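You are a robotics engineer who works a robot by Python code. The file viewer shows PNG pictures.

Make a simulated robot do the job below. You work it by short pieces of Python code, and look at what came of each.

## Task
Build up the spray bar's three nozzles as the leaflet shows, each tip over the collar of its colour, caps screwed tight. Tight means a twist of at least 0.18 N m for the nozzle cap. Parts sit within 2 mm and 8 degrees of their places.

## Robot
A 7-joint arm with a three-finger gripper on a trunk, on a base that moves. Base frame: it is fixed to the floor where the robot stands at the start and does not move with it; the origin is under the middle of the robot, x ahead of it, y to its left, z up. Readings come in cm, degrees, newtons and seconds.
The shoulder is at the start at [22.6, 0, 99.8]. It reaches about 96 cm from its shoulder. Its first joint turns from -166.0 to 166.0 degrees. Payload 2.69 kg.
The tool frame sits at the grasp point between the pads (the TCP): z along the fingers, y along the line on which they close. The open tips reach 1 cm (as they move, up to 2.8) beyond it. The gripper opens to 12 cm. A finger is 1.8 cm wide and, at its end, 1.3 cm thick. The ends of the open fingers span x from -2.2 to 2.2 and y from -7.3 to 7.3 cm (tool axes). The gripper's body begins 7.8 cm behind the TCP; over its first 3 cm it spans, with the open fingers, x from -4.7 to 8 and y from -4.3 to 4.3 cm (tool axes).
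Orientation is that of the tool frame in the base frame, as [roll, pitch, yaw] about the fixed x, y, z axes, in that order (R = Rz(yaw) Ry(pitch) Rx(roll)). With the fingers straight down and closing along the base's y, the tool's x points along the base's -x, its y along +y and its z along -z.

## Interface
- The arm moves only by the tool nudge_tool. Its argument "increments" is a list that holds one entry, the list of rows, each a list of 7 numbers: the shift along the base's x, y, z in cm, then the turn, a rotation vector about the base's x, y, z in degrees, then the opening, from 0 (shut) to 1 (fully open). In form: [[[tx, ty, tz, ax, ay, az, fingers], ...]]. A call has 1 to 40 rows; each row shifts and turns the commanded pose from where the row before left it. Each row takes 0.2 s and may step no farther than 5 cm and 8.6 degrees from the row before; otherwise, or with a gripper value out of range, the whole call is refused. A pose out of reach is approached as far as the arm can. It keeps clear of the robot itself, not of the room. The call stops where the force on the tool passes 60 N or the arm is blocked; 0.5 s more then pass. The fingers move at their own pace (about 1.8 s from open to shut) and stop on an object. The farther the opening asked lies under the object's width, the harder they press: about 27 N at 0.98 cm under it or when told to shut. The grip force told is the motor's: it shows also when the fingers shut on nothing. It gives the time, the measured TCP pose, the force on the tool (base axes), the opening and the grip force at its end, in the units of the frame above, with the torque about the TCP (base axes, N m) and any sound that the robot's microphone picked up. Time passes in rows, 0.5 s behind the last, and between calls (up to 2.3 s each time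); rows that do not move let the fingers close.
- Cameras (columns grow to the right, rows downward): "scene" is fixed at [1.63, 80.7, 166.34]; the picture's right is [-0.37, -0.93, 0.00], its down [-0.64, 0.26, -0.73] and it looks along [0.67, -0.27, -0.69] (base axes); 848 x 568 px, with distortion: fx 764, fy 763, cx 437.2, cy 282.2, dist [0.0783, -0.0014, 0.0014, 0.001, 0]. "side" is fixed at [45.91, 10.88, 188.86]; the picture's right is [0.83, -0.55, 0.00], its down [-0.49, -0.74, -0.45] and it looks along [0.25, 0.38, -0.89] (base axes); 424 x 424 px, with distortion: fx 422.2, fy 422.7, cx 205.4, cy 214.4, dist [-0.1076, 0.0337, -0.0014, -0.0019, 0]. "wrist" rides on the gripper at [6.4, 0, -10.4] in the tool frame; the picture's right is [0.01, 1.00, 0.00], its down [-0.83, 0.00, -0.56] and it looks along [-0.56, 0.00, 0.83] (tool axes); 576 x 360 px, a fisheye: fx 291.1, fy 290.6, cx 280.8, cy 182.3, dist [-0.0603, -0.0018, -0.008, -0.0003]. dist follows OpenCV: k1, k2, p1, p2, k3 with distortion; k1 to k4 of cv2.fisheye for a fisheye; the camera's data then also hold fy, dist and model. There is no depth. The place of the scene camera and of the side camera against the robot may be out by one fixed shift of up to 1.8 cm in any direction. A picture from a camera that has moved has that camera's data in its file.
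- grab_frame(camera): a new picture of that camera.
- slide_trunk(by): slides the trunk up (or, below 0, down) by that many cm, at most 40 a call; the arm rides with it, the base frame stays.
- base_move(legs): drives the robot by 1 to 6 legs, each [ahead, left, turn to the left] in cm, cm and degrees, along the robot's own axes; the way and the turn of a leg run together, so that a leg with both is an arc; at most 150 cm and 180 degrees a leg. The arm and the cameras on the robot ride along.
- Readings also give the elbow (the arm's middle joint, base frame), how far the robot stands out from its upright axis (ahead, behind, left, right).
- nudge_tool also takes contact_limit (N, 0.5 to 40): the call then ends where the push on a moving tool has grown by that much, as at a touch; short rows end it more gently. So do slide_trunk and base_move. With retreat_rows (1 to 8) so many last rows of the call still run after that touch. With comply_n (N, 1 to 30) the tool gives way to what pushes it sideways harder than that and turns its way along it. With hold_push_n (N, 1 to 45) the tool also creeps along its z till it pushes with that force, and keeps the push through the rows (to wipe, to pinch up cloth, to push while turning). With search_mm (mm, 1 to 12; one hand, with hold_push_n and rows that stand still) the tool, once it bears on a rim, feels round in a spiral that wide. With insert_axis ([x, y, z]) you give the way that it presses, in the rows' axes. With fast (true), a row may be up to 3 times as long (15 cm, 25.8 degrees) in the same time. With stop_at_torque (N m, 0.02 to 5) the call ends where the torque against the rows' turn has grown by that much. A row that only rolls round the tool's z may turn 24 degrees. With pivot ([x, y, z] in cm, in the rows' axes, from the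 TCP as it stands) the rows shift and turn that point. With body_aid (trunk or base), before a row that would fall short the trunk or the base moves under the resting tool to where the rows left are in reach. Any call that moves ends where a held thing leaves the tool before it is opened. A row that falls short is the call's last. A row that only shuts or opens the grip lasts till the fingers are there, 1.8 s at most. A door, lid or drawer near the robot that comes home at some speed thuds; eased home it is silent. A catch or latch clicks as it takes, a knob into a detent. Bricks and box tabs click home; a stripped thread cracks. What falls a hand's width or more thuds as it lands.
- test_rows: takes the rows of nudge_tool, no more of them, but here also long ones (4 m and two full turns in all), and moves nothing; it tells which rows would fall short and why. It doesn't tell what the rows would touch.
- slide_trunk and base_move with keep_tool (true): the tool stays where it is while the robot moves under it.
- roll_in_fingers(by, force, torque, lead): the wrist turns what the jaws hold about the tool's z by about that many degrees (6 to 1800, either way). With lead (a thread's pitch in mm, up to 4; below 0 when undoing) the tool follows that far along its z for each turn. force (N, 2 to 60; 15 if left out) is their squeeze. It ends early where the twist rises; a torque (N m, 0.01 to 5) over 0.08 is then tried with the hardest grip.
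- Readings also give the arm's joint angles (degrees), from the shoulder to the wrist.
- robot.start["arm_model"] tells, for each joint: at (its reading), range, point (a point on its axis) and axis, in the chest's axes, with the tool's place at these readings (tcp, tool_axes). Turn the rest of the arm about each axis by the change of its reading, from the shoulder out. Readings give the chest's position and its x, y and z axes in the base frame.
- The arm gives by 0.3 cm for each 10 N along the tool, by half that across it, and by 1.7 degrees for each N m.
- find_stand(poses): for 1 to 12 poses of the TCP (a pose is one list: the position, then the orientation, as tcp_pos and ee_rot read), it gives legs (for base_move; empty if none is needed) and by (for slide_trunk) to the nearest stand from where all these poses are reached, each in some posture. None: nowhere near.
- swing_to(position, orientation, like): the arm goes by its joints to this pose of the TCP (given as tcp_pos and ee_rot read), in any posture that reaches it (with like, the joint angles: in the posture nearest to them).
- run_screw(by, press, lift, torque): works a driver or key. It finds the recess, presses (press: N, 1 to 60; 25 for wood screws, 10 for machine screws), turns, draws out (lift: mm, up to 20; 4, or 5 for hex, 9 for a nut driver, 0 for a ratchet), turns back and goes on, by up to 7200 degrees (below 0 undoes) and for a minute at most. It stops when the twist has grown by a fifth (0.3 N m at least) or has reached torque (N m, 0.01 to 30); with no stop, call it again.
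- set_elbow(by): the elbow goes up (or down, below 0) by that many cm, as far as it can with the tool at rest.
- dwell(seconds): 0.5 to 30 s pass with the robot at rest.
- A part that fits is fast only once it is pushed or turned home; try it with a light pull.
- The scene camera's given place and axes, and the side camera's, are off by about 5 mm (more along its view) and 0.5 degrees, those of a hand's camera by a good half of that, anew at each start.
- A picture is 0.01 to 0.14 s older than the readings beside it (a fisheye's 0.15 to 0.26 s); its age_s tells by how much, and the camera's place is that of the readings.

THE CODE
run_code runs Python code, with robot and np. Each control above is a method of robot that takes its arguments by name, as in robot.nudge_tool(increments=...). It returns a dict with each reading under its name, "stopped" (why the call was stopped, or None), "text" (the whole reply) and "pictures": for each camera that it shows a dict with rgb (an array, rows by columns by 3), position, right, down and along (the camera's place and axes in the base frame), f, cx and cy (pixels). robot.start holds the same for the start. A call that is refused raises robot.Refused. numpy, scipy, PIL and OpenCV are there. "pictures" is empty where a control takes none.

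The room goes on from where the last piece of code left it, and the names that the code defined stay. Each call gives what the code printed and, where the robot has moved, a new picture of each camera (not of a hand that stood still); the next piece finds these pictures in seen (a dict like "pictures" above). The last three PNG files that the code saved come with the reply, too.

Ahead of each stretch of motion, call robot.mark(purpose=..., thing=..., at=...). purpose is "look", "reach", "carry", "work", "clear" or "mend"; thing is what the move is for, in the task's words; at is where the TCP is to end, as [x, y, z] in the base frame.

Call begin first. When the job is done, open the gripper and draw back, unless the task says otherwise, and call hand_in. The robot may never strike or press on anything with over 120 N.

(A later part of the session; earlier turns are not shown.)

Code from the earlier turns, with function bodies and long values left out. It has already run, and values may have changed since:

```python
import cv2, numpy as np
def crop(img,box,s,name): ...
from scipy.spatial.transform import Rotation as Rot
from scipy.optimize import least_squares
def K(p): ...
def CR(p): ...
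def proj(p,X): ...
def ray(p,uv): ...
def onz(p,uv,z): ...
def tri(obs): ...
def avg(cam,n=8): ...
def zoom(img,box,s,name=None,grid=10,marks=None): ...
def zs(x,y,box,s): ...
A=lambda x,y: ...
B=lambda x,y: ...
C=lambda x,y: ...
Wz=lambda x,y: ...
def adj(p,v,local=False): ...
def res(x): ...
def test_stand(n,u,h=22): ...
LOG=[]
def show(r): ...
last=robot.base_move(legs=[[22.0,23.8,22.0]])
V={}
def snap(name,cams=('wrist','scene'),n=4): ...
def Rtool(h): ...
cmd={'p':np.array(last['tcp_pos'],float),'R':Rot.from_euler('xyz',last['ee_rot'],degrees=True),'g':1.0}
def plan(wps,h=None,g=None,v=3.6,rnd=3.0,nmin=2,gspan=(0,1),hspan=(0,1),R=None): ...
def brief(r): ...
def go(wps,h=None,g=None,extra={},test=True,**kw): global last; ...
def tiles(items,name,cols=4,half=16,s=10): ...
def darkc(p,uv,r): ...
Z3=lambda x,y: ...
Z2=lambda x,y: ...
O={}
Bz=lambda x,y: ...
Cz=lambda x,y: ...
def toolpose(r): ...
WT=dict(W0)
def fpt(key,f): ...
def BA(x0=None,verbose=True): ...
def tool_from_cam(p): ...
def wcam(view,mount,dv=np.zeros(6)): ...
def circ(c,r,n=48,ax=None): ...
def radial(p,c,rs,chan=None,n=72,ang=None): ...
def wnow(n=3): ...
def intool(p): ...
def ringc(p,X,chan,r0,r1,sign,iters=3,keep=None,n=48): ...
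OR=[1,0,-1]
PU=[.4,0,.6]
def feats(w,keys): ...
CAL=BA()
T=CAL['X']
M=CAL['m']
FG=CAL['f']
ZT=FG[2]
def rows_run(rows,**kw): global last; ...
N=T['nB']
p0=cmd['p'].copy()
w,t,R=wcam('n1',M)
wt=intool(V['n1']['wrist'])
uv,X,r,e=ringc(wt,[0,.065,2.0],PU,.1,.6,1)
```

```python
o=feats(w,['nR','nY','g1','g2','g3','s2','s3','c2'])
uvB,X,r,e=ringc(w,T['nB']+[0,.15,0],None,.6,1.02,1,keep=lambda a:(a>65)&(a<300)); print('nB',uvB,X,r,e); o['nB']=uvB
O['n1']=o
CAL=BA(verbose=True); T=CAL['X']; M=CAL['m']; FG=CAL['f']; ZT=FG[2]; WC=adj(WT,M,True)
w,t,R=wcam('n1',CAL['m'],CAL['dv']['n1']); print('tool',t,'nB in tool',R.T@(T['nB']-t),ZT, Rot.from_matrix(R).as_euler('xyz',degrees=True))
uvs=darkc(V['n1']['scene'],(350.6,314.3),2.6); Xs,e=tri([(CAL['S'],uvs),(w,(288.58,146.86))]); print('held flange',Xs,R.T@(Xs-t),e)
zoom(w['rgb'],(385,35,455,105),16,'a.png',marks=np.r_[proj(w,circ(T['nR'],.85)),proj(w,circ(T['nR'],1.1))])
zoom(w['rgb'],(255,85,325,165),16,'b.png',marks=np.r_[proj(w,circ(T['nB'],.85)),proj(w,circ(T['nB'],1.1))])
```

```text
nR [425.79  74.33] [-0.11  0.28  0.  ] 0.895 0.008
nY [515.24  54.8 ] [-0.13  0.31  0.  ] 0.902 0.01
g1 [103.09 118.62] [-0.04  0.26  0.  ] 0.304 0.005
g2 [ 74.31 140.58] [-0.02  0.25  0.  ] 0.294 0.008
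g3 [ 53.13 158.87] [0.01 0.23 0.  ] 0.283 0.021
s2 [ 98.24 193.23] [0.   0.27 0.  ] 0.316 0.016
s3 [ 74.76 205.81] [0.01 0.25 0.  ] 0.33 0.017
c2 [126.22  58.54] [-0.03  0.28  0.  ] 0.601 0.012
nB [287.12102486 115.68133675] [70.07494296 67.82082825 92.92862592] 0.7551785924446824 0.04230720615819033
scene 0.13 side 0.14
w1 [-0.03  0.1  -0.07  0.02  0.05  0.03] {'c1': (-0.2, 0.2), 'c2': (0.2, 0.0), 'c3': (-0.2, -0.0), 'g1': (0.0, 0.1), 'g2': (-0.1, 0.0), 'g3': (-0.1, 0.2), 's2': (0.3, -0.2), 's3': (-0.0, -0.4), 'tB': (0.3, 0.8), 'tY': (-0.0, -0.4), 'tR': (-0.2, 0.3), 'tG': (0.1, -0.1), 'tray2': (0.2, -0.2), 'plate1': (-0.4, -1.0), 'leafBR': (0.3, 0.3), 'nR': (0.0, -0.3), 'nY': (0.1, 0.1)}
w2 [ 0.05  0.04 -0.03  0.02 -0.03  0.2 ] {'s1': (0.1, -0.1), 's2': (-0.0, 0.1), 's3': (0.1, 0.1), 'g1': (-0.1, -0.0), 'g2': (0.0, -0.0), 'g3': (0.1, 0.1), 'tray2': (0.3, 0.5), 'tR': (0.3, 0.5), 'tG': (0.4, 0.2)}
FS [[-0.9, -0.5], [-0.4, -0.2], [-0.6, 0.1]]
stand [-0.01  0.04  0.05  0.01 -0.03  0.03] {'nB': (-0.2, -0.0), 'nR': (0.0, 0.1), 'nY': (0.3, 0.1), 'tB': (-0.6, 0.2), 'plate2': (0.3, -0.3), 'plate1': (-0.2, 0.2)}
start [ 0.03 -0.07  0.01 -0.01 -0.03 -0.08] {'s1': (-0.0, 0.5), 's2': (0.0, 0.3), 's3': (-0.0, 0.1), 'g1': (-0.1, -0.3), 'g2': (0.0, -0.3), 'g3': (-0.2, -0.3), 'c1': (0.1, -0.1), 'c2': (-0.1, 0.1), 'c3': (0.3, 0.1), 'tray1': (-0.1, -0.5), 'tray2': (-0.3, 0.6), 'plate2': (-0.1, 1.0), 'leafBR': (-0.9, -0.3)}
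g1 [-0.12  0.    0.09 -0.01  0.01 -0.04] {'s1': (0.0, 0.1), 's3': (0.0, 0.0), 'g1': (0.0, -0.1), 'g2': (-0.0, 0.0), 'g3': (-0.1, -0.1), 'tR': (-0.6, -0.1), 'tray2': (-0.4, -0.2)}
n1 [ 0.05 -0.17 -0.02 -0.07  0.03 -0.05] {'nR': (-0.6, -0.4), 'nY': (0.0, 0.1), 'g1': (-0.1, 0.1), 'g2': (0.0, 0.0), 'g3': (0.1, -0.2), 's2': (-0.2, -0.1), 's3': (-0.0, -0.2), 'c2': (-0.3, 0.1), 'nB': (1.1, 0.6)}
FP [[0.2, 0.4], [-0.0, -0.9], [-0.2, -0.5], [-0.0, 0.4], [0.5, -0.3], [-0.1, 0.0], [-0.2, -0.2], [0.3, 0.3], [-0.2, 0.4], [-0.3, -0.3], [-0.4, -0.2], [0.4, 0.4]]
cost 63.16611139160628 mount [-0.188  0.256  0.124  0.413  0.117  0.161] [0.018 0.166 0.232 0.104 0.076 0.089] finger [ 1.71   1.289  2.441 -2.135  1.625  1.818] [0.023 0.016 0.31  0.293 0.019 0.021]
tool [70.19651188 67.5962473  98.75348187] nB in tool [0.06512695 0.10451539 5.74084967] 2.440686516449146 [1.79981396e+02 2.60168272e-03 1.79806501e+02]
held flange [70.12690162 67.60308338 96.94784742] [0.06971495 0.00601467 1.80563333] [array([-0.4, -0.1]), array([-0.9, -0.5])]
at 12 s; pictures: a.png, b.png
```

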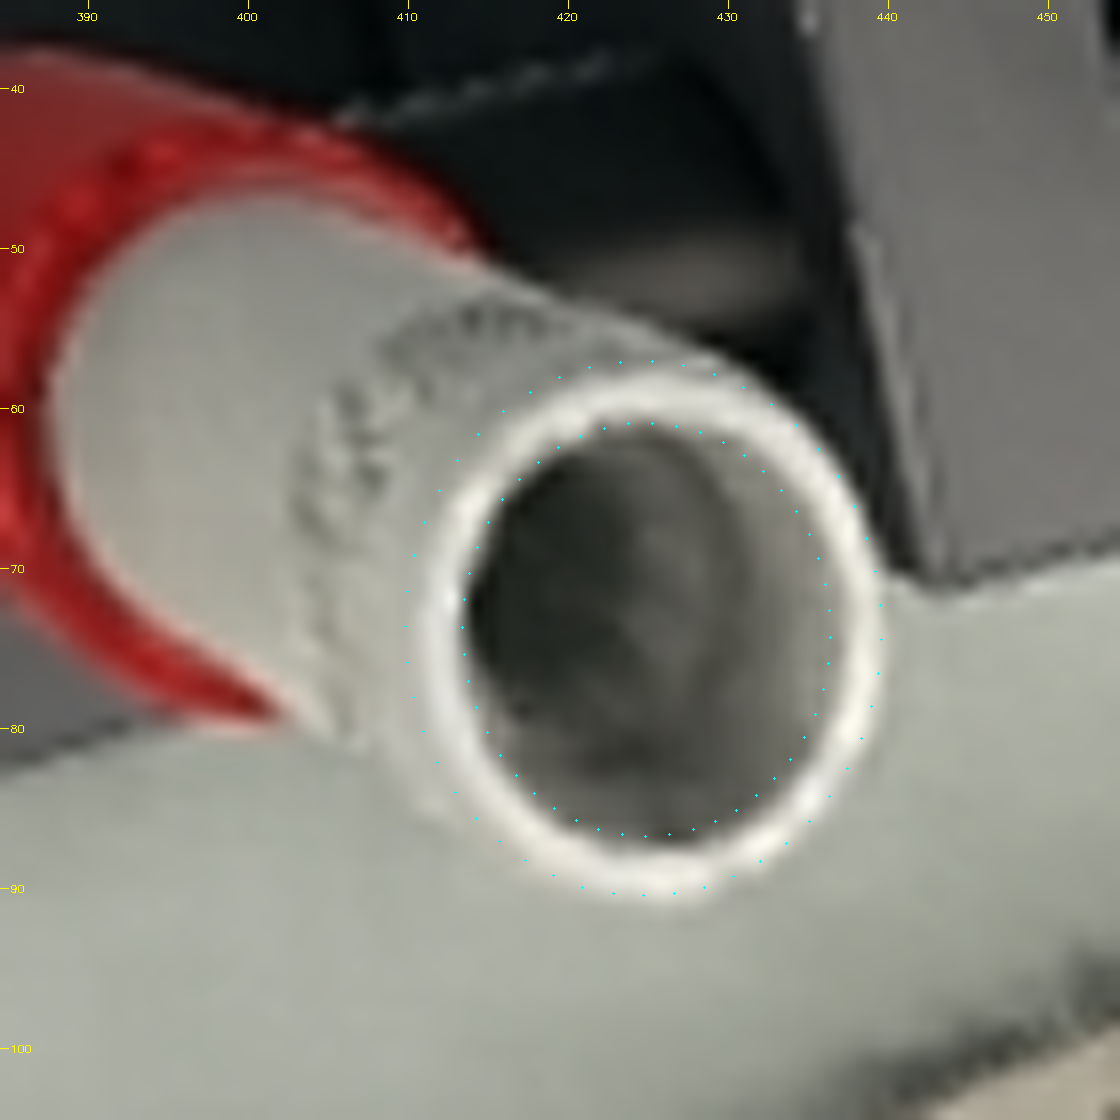

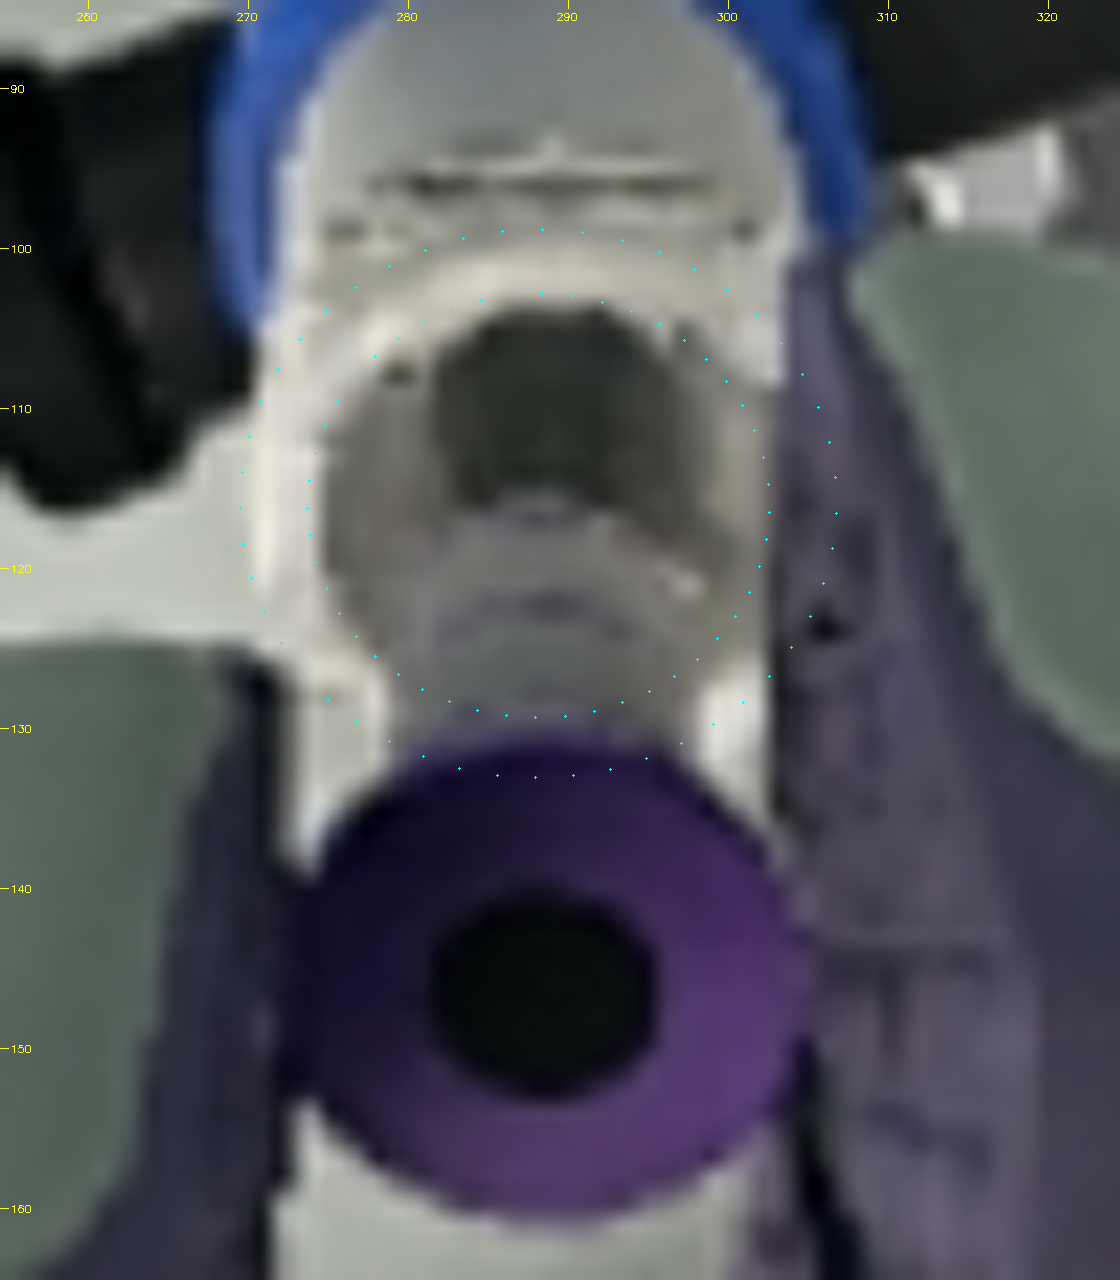

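```python
O['n1']['nB']=(289.4,117.0)
CAL=BA(verbose=True); T=CAL['X']; M=CAL['m']; FG=CAL['f']; ZT=FG[2]; WC=adj(WT,M,True)
w,t,R=wcam('n1',CAL['m'],CAL['dv']['n1']); print('tool',t,'nB in tool',R.T@(T['nB']-t),ZT, Rot.from_matrix(R).as_euler('xyz',degrees=True))
Xs,e=tri([(CAL['S'],uvs),(w,(288.58,146.86))]); print('held flange',Xs,R.T@(Xs-t),e)
print(onz(WC,(288.58,146.86),1.93))
for k in ('nB','nR','nY','s1','s2','s3','g1','g2','g3'): print(k,T[k].round(2))
```

```text
scene 0.13 side 0.14
w1 [-0.03  0.09 -0.08  0.    0.04  0.03] {'c1': (-0.1, 0.1), 'c2': (0.2, 0.1), 'c3': (-0.2, -0.0), 'g1': (0.0, 0.1), 'g2': (-0.1, 0.0), 'g3': (-0.1, 0.2), 's2': (0.3, -0.2), 's3': (-0.0, -0.4), 'tB': (0.3, 0.8), 'tY': (-0.0, -0.4), 'tR': (-0.3, 0.2), 'tG': (0.2, -0.2), 'tray2': (0.2, -0.2), 'plate1': (-0.4, -1.0), 'leafBR': (0.3, 0.2), 'nR': (0.0, -0.2), 'nY': (0.1, 0.1)}
w2 [ 0.05  0.04 -0.03  0.01 -0.03  0.19] {'s1': (0.1, -0.1), 's2': (-0.0, 0.0), 's3': (0.1, 0.1), 'g1': (-0.1, -0.0), 'g2': (0.0, -0.0), 'g3': (0.1, 0.1), 'tray2': (0.3, 0.5), 'tR': (0.2, 0.5), 'tG': (0.4, 0.1)}
FS [[-0.9, -0.5], [-0.3, -0.2], [-0.5, 0.1]]
stand [-0.01  0.05  0.03  0.01 -0.03  0.04] {'nB': (-0.1, 0.1), 'nR': (0.0, 0.1), 'nY': (0.2, -0.0), 'tB': (-0.7, 0.2), 'plate2': (0.2, -0.3), 'plate1': (-0.3, 0.2)}
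start [ 0.02 -0.08  0.01 -0.02 -0.03 -0.09] {'s1': (-0.0, 0.5), 's2': (-0.0, 0.3), 's3': (-0.0, 0.1), 'g1': (-0.1, -0.3), 'g2': (0.0, -0.3), 'g3': (-0.2, -0.3), 'c1': (0.1, -0.1), 'c2': (-0.1, 0.1), 'c3': (0.2, 0.1), 'tray1': (-0.1, -0.6), 'tray2': (-0.3, 0.6), 'plate2': (-0.2, 1.0), 'leafBR': (-0.9, -0.3)}
g1 [-0.13  0.    0.1  -0.02  0.01 -0.04] {'s1': (0.0, 0.1), 's3': (0.0, -0.0), 'g1': (0.0, -0.1), 'g2': (-0.0, 0.0), 'g3': (-0.1, -0.1), 'tR': (-0.6, -0.1), 'tray2': (-0.4, -0.2)}
n1 [ 0.05 -0.21 -0.02 -0.02  0.02 -0.06] {'nR': (-0.1, 0.0), 'nY': (-0.0, 0.1), 'g1': (-0.0, 0.1), 'g2': (0.0, 0.0), 'g3': (0.1, -0.1), 's2': (-0.1, -0.1), 's3': (0.0, -0.1), 'c2': (-0.2, 0.0), 'nB': (0.1, 0.0)}
FP [[0.2, 0.4], [-0.0, -0.9], [-0.2, -0.5], [-0.0, 0.4], [0.5, -0.3], [-0.2, 0.0], [-0.3, -0.2], [0.3, 0.3], [-0.1, 0.4], [-0.3, -0.3], [-0.4, -0.2], [0.4, 0.4]]
cost 51.17951542687008 mount [-0.192  0.251  0.126  0.412  0.101  0.167] [0.017 0.165 0.232 0.103 0.075 0.089] finger [ 1.711  1.29   2.453 -2.125  1.626  1.819] [0.023 0.016 0.31  0.292 0.019 0.021]
tool [70.19763734 67.55404596 98.75580796] nB in tool [0.0081851  0.18458588 5.7869827 ] 2.452857142834396 [1.79931841e+02 1.26661652e-02 1.79801213e+02]
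held flange [70.1842188  67.58956253 96.86049147] [0.01396068 0.0332151  1.8953543 ] [array([-0.2, -0. ]), array([-0.4, -0.2])]
[[-0.01509716  0.05157307  1.93      ]]
nB [70.19 67.75 92.97]
nR [66.82 76.09 92.97]
nY [63.45 84.43 92.97]
s1 [79.2  50.9  85.74]
s2 [81.46 45.33 85.74]
s3 [83.69 39.78 85.75]
g1 [72.72 48.28 84.18]
g2 [74.96 42.73 84.19]
g3 [77.21 37.18 84.19]
at 12 s; pictures: none, as the robot has not moved
```

```python
rows_run([[0,.135,-.3,0,0,0,.0875]]+[[0,0,-.5,0,0,0,.0875]]*5+[[0,0,-.2,0,0,0,.0875]],contact_limit=3)
snap('n2',('wrist','scene'))
def pnp(p,o,verbose=True):
    ks=list(o); X=np.array([T[k] for k in ks]); U=np.array([o[k] for k in ks])
    def res(dv): return np.r_[dv[:3]/.1,dv[3:]/.12,((proj(wcam(p,M,dv)[0],X)-U)/.25).ravel()]
    s=least_squares(res,np.zeros(6),loss='soft_l1'); 
    if verbose: print('pnp',s.x.round(2),{k:tuple(e) for k,e in zip(ks,(s.fun[6:].reshape(-1,2)*.25).round(1).tolist())})
    return wcam(p,M,s.x)
def feats(w,keys,verbose=False):
    o={}
    for k in keys:
        try:
            if k[0]=='g': uv,X,r,e=ringc(w,T[k],OR,.05,.6,1,iters=5)
            elif k[0]=='s': uv,X,r,e=ringc(w,T[k],PU,.05,.6,1,iters=5)
            elif k[0]=='c': uv,X,r,e=ringc(w,T[k],None,.3,.95,1,iters=5)
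            elif k[0]=='n': uv,X,r,e=ringc(w,T[k],None,.62,1.08,1,iters=5)
        except Exception as ex: continue
        r0={'g':.32,'s':.34,'c':.6,'n':.89}[k[0]]
        good=e<.025 and abs(r-r0)<.06 and np.linalg.norm(X-T[k])<.6 and 3<uv[0]<573 and 3<uv[1]<357
        if verbose or not good: print(k,uv.round(2),(X-T[k]).round(2),round(r,3),round(e,3),good)
        if good: o[k]=uv
    return o
def locate(name,keys):
    p=V[name]['wrist']; w,t,R=wcam(p,M); o=feats(w,keys); w,t,R=pnp(p,o,False); o=feats(w,list(o)); w,t,R=pnp(p,o)
    print('tool',t.round(2),'tool-cmd',(t-cmd['p']).round(2),Rot.from_matrix(R).as_euler('xyz',degrees=True).round(2)); return w,t,R,o
w,t,R,o=locate('n2',['nR','nY','g1','g2','g3','s2','s3','c2'])
print('nB in tool',R.T@(T['nB']-t))
wt=intool(V['n2']['wrist']); uv,X,r,e=ringc(wt,[0,.065,1.9],PU,.1,.6,1); print(uv,X,r,e)
zoom(w['rgb'],(250,100,330,180),14,'a.png',marks=proj(w,circ(T['nB'],.89)))
zoom(V['n2']['scene']['rgb'],(310,290,400,380),10,'b.png')
```

```text
t 14.0 stop stopped in row 6: the force on the tool changed by as much as was asked; the commanded pose now lies on the row's line, as far along as the tool got tcp [70.26, 67.76, 96.98] cmd [70.26 67.76 96.98] rot [179.8, 0.0, 179.9] F [-0.7, -0.8, -0.8] Tq [0.0, 0.01, 0.04] open 1.48 grip 8.5 J [33.3, 112.3, -76.5, 101.8, -65.2, 97.6, -84.5]
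    ["joints allow a turn about the tool's z of: [260.0, -90.0]", "stopped in row 6: the force on the tool changed by as much as was asked; the commanded pose now lies on the row's line, as far along as the tool got"]
pnp [ 0.05 -0.11  0.03 -0.08  0.   -0.07] {'nR': (-0.0, -0.0), 'nY': (-0.1, 0.1), 'g1': (0.0, 0.0), 'g2': (0.0, 0.0), 'g3': (-0.1, -0.1), 's2': (0.1, 0.1), 's3': (-0.1, -0.1), 'c2': (-0.1, -0.1)}
tool [70.28 67.75 96.94] tool-cmd [ 0.02 -0.01 -0.04] [ 1.7986e+02 -4.0000e-02  1.7985e+02]
nB in tool [ 0.08342414 -0.01239866  3.97518473]
[288.55471806 146.88162403] [-8.65011704e-04  4.95050338e-02  1.90000000e+00] 0.3412950926448506 0.005743059057451458
at 14 s; pictures: scene, wrist, side, a.png, b.png
```

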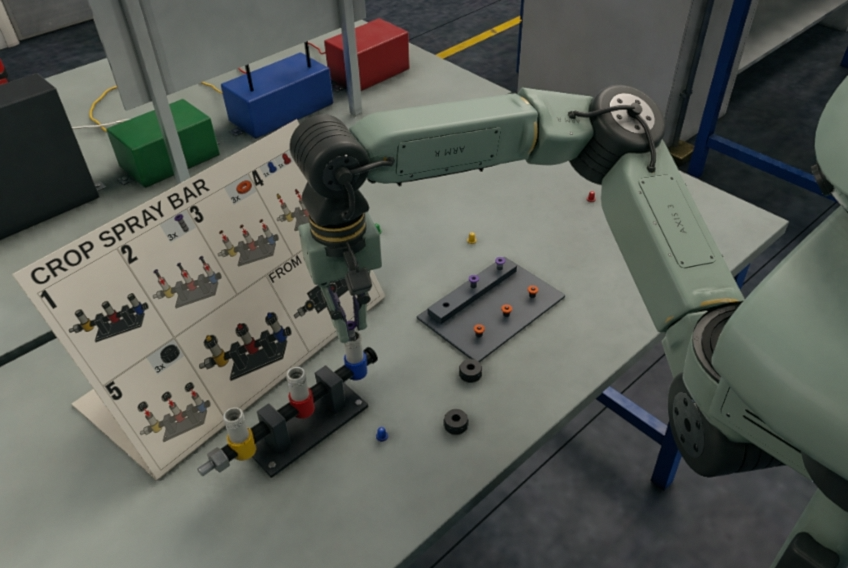

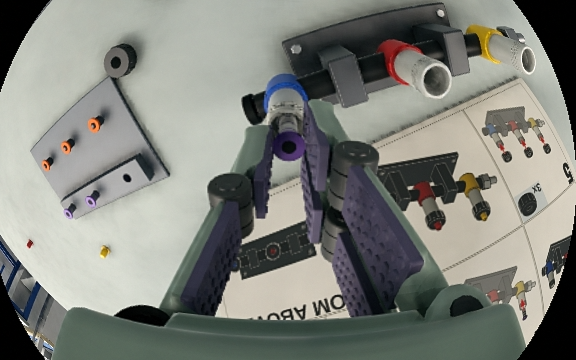

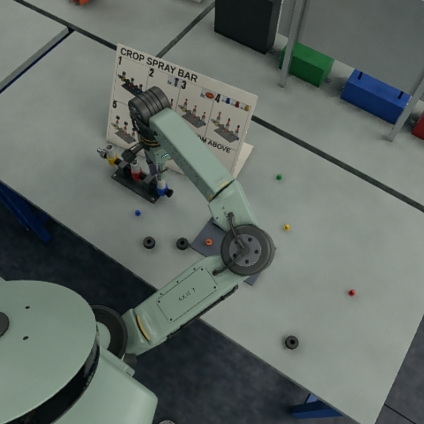

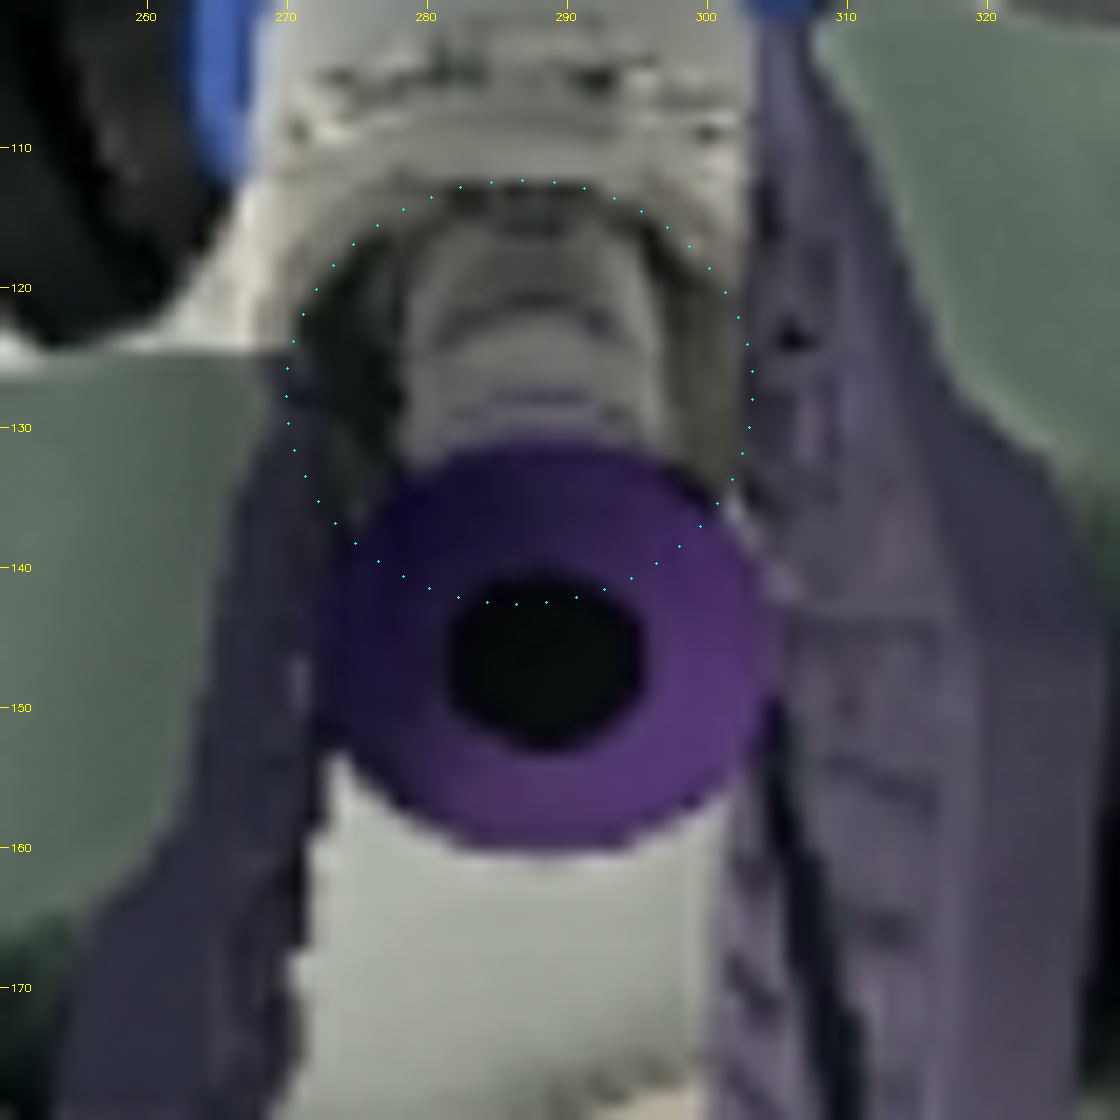

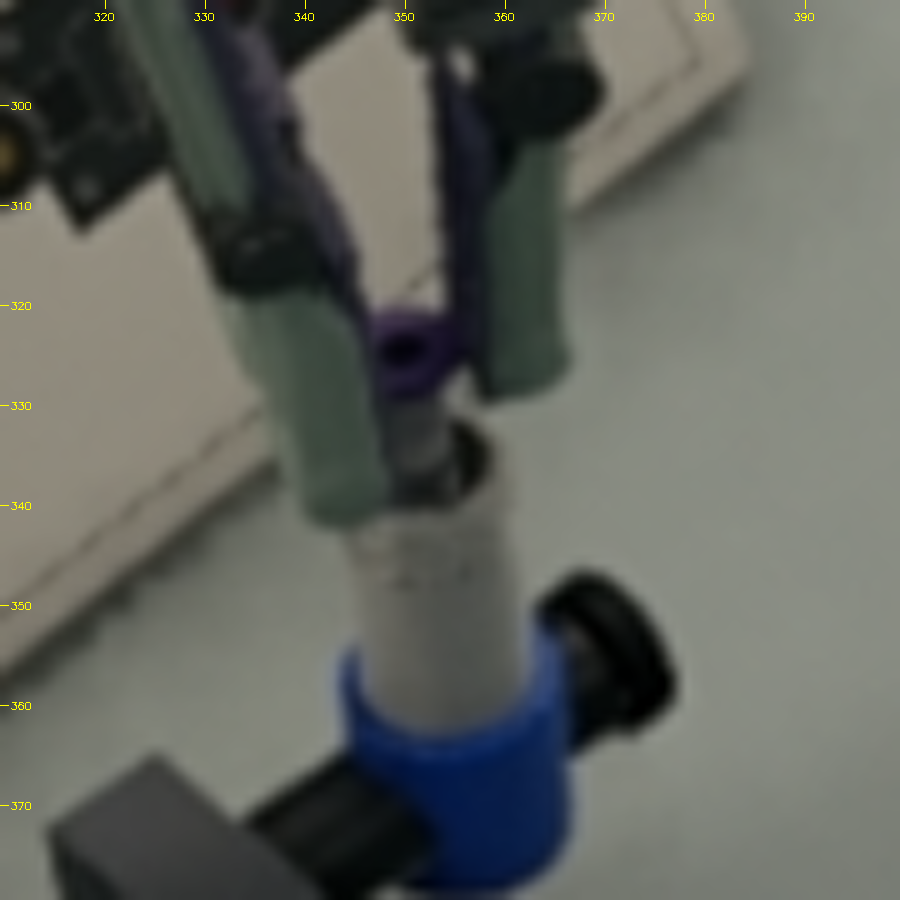

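```python
cmd['p']=t.copy()
rows_run([[-.08,-.06,0.0,0,0,0,.0875],[0,0,-.1,0,0,0,.0875]]+[[0,0,-.25,0,0,0,.0875]]*4+[[0,0,-.12,0,0,0,.0875]]*6,contact_limit=3)
snap('n3',('wrist','scene'))
w,t,R,o=locate('n3',['nR','nY','g1','g2','g3','s2','s3','c2'])
print('nB in tool',R.T@(T['nB']-t))
wt=intool(V['n3']['wrist']); uv,X,r,e=ringc(wt,[0,.065,1.9],PU,.1,.6,1); print(uv,X,r,e)
zoom(w['rgb'],(250,100,330,180),14,'a.png',marks=proj(w,circ(T['nB'],.89)))
zoom(V['n3']['scene']['rgb'],(310,290,400,380),10,'b.png')
```

```text
t 16.6 stop stopped in row 10: the force on the tool changed by as much as was asked; the commanded pose now lies on the row's line, as far along as the tool got tcp [70.04, 67.68, 95.58] cmd [70.04 67.68 95.58] rot [179.8, 0.0, 179.9] F [-0.2, 0.6, 0.1] Tq [-0.03, 0.02, 0.01] open 1.48 grip 8.5 J [33.6, 111.4, -77.5, 103.2, -66.2, 96.5, -84.0]
    ["joints allow a turn about the tool's z of: [260.0, -90.0]", "stopped in row 10: the force on the tool changed by as much as was asked; the commanded pose now lies on the row's line, as far along as the tool got"]
s3 [ 63.23 220.93] [ 0.12 -0.04  0.  ] 0.339 0.026 False
pnp [ 0.02 -0.07 -0.08  0.01  0.04 -0.07] {'nR': (0.0, 0.0), 'nY': (-0.1, 0.0), 'g1': (0.0, -0.0), 'g2': (0.1, -0.0), 'g3': (-0.0, -0.1), 's2': (0.1, 0.1), 'c2': (-0.1, 0.0)}
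tool [70.22 67.68 95.56] tool-cmd [ 0.18  0.   -0.02] [ 1.7991e+02 -2.0000e-02  1.7982e+02]
nB in tool [0.02967304 0.0587889  2.59517823]
[288.61243046 146.90926937] [-0.00230737  0.05225498  1.9       ] 0.3430183658204352 0.004804506755522728
at 17 s; pictures: scene, wrist, side, a.png, b.png
```

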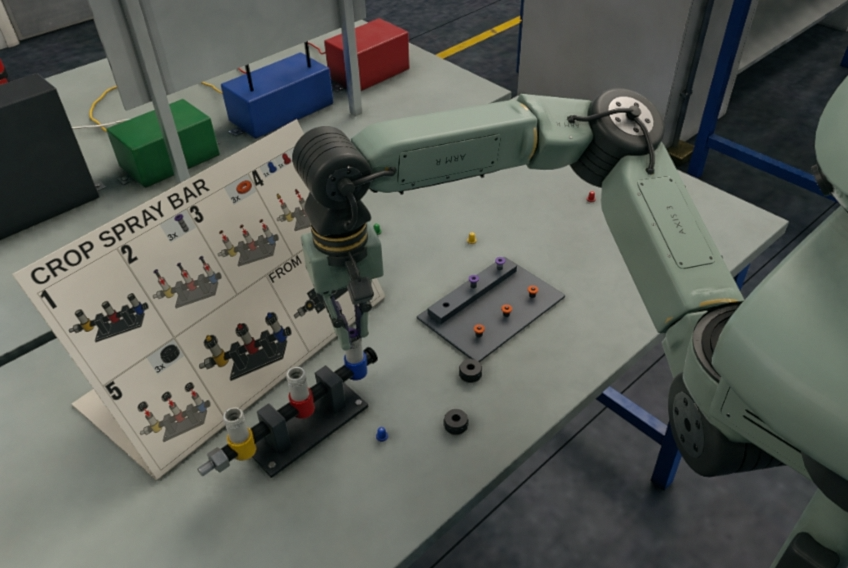

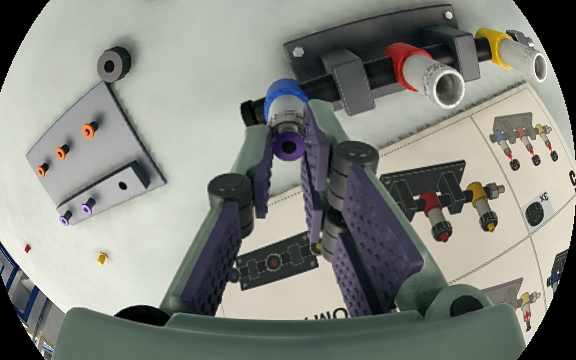

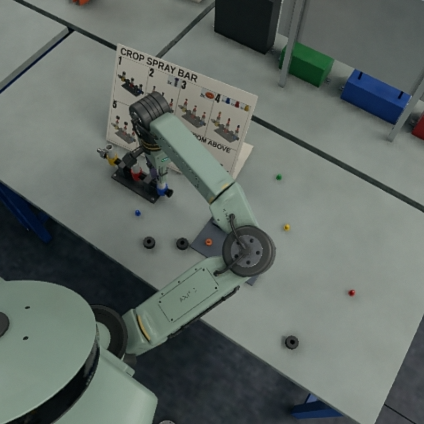

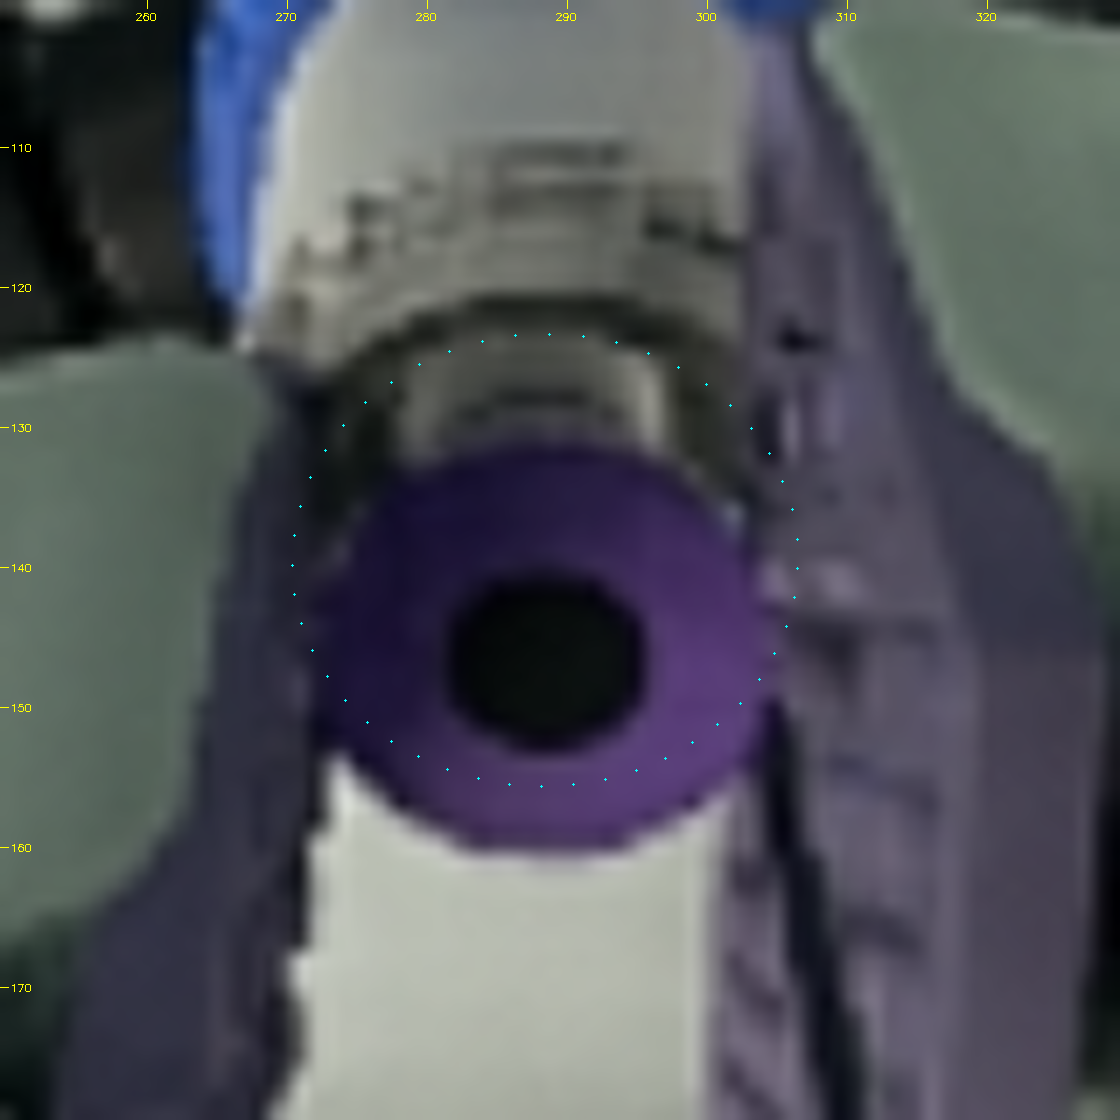

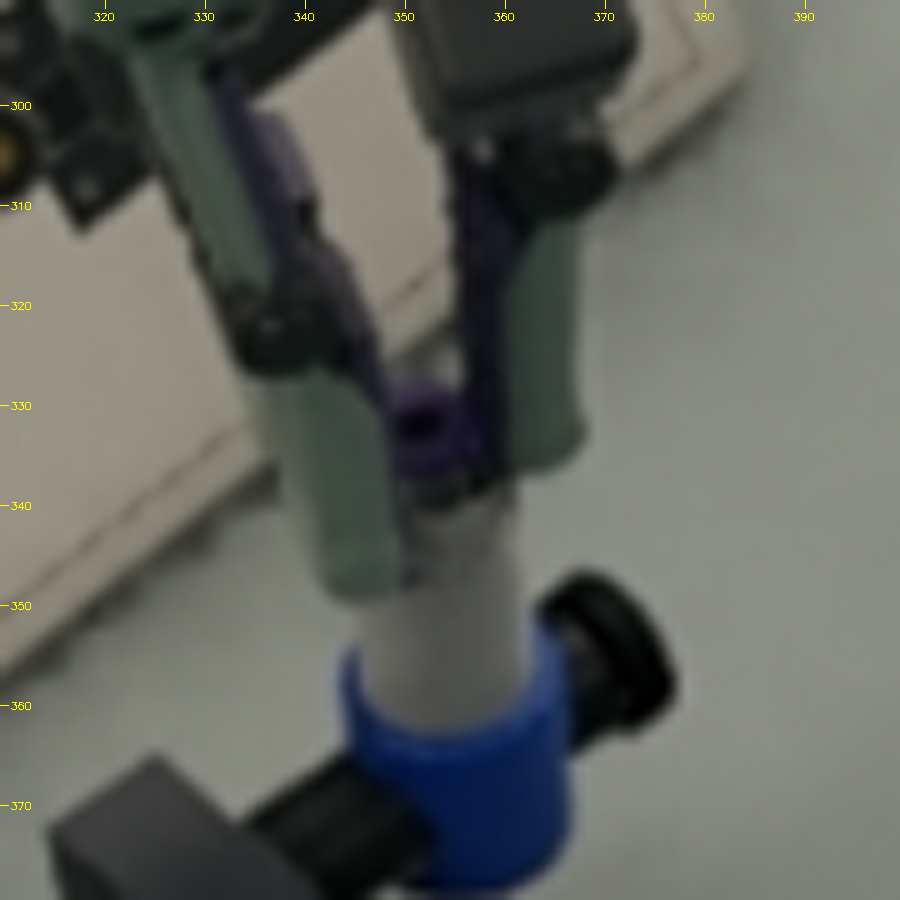

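```python
cmd['p']=t.copy()
robot.mark(purpose='clear',thing='strainer',at=[float(t[0]),float(t[1]),float(t[2]+2.5)])
rows_run([[0,0,.05,0,0,0,.135],[0,0,.05,0,0,0,.18],[0,0,.4,0,0,0,.22],[0,0,1.0,0,0,0,.24],[0,0,1.0,0,0,0,.24]])
snap('n4',('wrist','scene'))
w,t,R,o=locate('n4',['nB','nR','nY','g1','g2','g3','s2','s3','c2'])
zoom(w['rgb'],(250,85,330,165),14,'a.png',marks=proj(w,circ(T['nB'],.89)))
zoom(V['n4']['scene']['rgb'],(310,290,400,380),10,'b.png')
```

```text
t 18.0 stop None tcp [70.04, 67.7, 98.32] cmd [70.22 67.68 98.06] rot [179.8, 0.0, 179.9] F [0.4, -0.1, -1.2] Tq [0.03, 0.01, 0.02] open 2.84 grip 0.0 J [33.3, 113.1, -75.3, 100.9, -64.2, 98.8, -84.8]
    ["joints allow a turn about the tool's z of: [260.0, -90.0]"]
pnp [ 0.02 -0.02 -0.14 -0.04  0.02 -0.04] {'nB': (0.1, -0.1), 'nR': (-0.0, 0.0), 'nY': (-0.0, 0.1), 'g1': (0.1, 0.1), 'g2': (0.0, -0.0), 'g3': (0.1, 0.0), 's2': (-0.1, -0.2), 's3': (-0.0, -0.1), 'c2': (-0.2, 0.1)}
tool [70.2  67.63 98.12] tool-cmd [-0.02 -0.06  0.06] [179.81   0.   179.8 ]
at 18 s; pictures: scene, wrist, side, a.png, b.png
```

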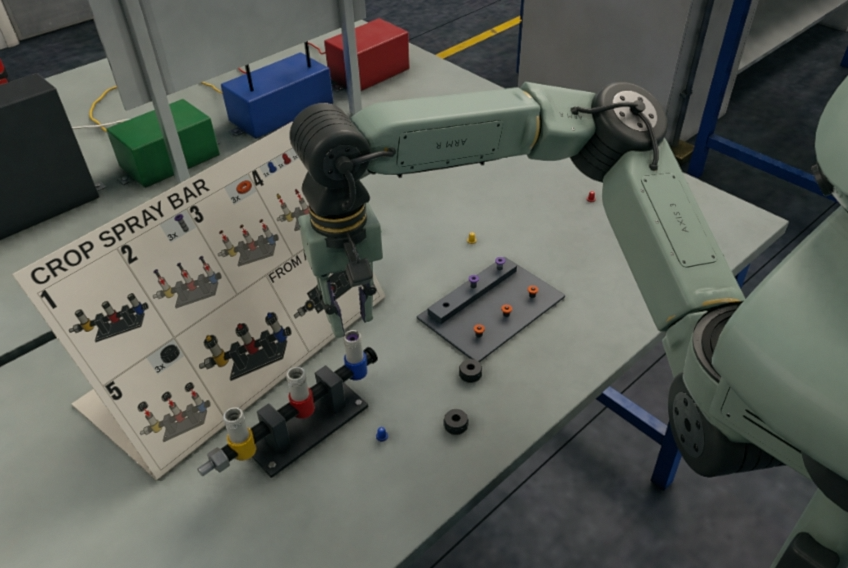

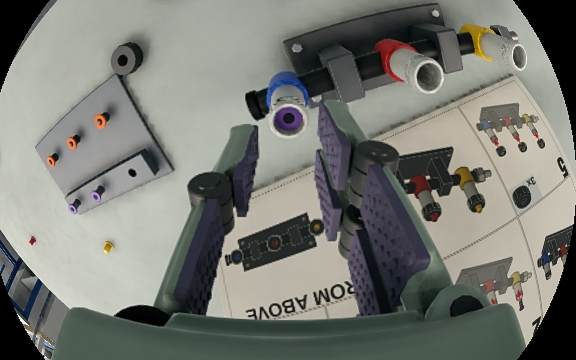

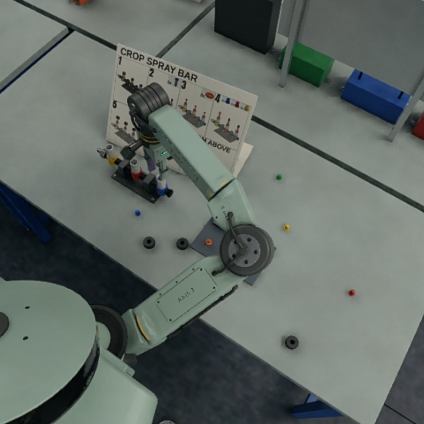

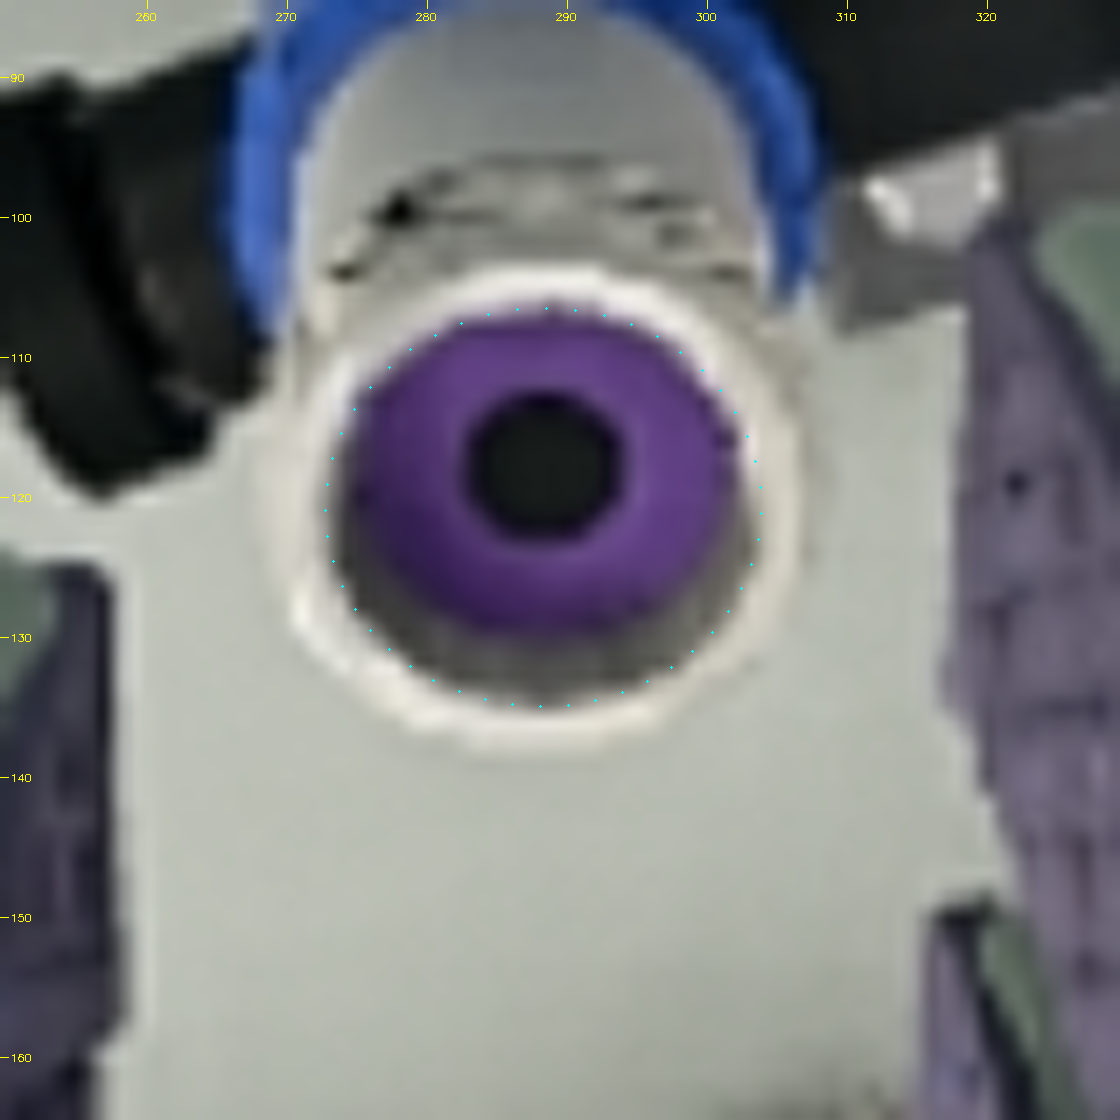

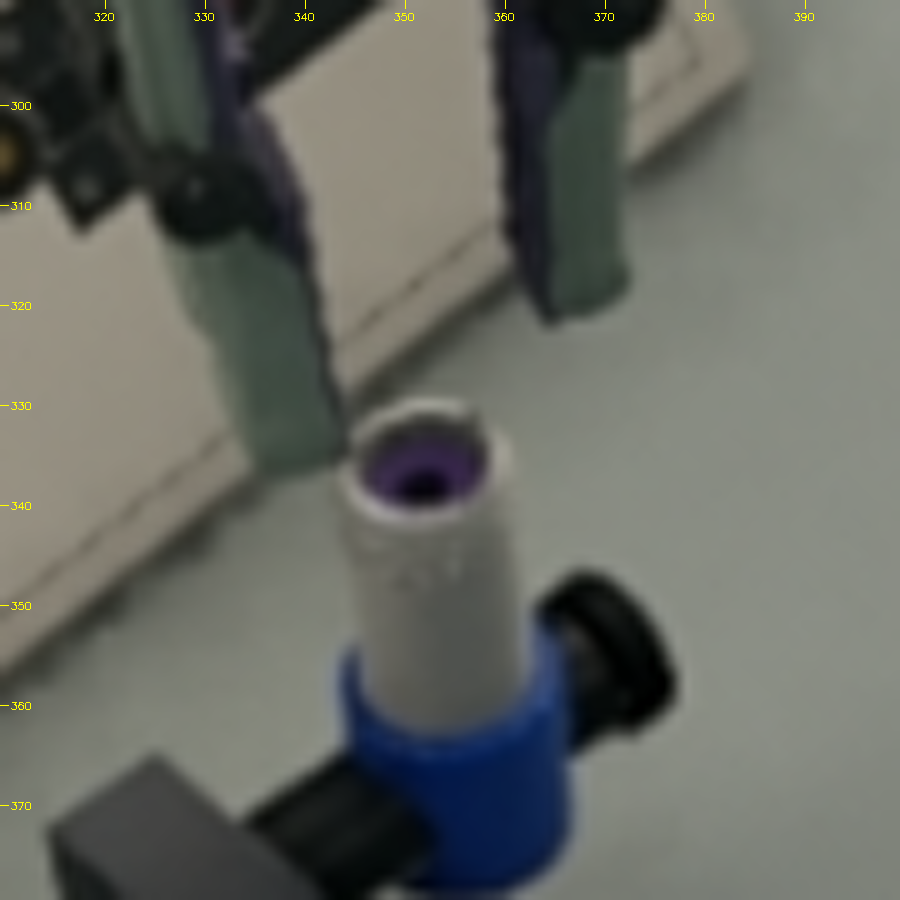

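```python
O['n4']=o
uv,X,r,e=ringc(w,T['nB']-[0,0,.5],PU,.1,.6,1)
for dz in(.3,.4,.5,.6): print(dz,(onz(w,uv,T['nB'][2]-dz)[0]-T['nB']).round(2))
CAL=BA(verbose=False); T=CAL['X']; M=CAL['m']; FG=CAL['f']; ZT=FG[2]; WC=adj(WT,M,True)
w,t,R=wcam('n4',M,CAL['dv']['n4']); cmd['p']=t.copy(); print(t)
print('held flange ray',onz(WC,(288.58,146.88),1.9))
HOLD=np.array([0,.05,1.95])
def tool_for(X,hold,h=0): return np.array(X)-Rtool(h).as_matrix()@hold
def mk(purpose,thing,at): robot.mark(purpose=purpose,thing=thing,at=[round(float(x),2) for x in at])
tgt=tool_for(T['s2'],HOLD); mk('reach','strainer',tgt)
go([[tgt[0]-3,tgt[1]+6,97.5],tgt+[0,0,5],tgt],h=0,v=3.2)
snap('g2',('wrist',))
w,t,R,o=locate('g2',['s2','s3','g1','g2','g3'])
print('s2 in tool',R.T@(T['s2']-t))
zoom(w['rgb'],(210,80,370,250),6,'a.png',marks=np.r_[proj(w,circ(T['s2'],.8)),proj(WC,[HOLD])])
```

```text
0.3 [-0.08  0.01 -0.3 ]
0.4 [-0.04  0.01 -0.4 ]
0.5 [ 0.    0.02 -0.5 ]
0.6 [ 0.04  0.02 -0.6 ]
cost 53.20455117895385 mount [-0.192  0.249  0.124  0.434  0.097  0.167] [0.017 0.165 0.231 0.101 0.072 0.086] finger [ 1.71   1.29   2.444 -2.13   1.626  1.818] [0.023 0.016 0.309 0.292 0.019 0.021]
[70.18858322 67.62819498 98.15730953]
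held flange ray [[-0.00483104  0.051035    1.9       ]]
t 20.9 stop None tcp [81.3, 45.54, 87.65] cmd [81.47 45.29 87.71] rot [179.8, 0.0, 179.9] F [0.1, 0.8, -0.4] Tq [-0.01, -0.02, -0.01] open 2.84 grip 0.0 J [66.0, 101.2, -80.2, 110.7, -76.0, 94.9, -111.1]
    ["joints allow a turn about the tool's z of: [290.0, -60.0]"]
code14:13: RuntimeWarning: Mean of empty slice.
  return proj(p,X)[0],X,f.x[2],np.abs(f.fun).mean()
numpy/_core/_methods.py:144: RuntimeWarning: invalid value encountered in scalar divide
  ret = ret.dtype.type(ret / rcount)
g1 [349.86 -29.18] [0. 0. 0.] 0.0 nan False
pnp [-0.06 -0.13  0.02  0.03  0.01 -0.1 ] {'s2': (-0.3, 0.1), 's3': (0.1, 0.0), 'g2': (0.0, -0.1), 'g3': (0.0, -0.1)}
tool [81.41 45.34 87.66] tool-cmd [-0.06  0.05 -0.06] [ 1.7980e+02 -6.0000e-02  1.7985e+02]
s2 in tool [-0.06478454 -0.00412502  1.89407292]
at 21 s; pictures: scene, wrist, side, a.png
```

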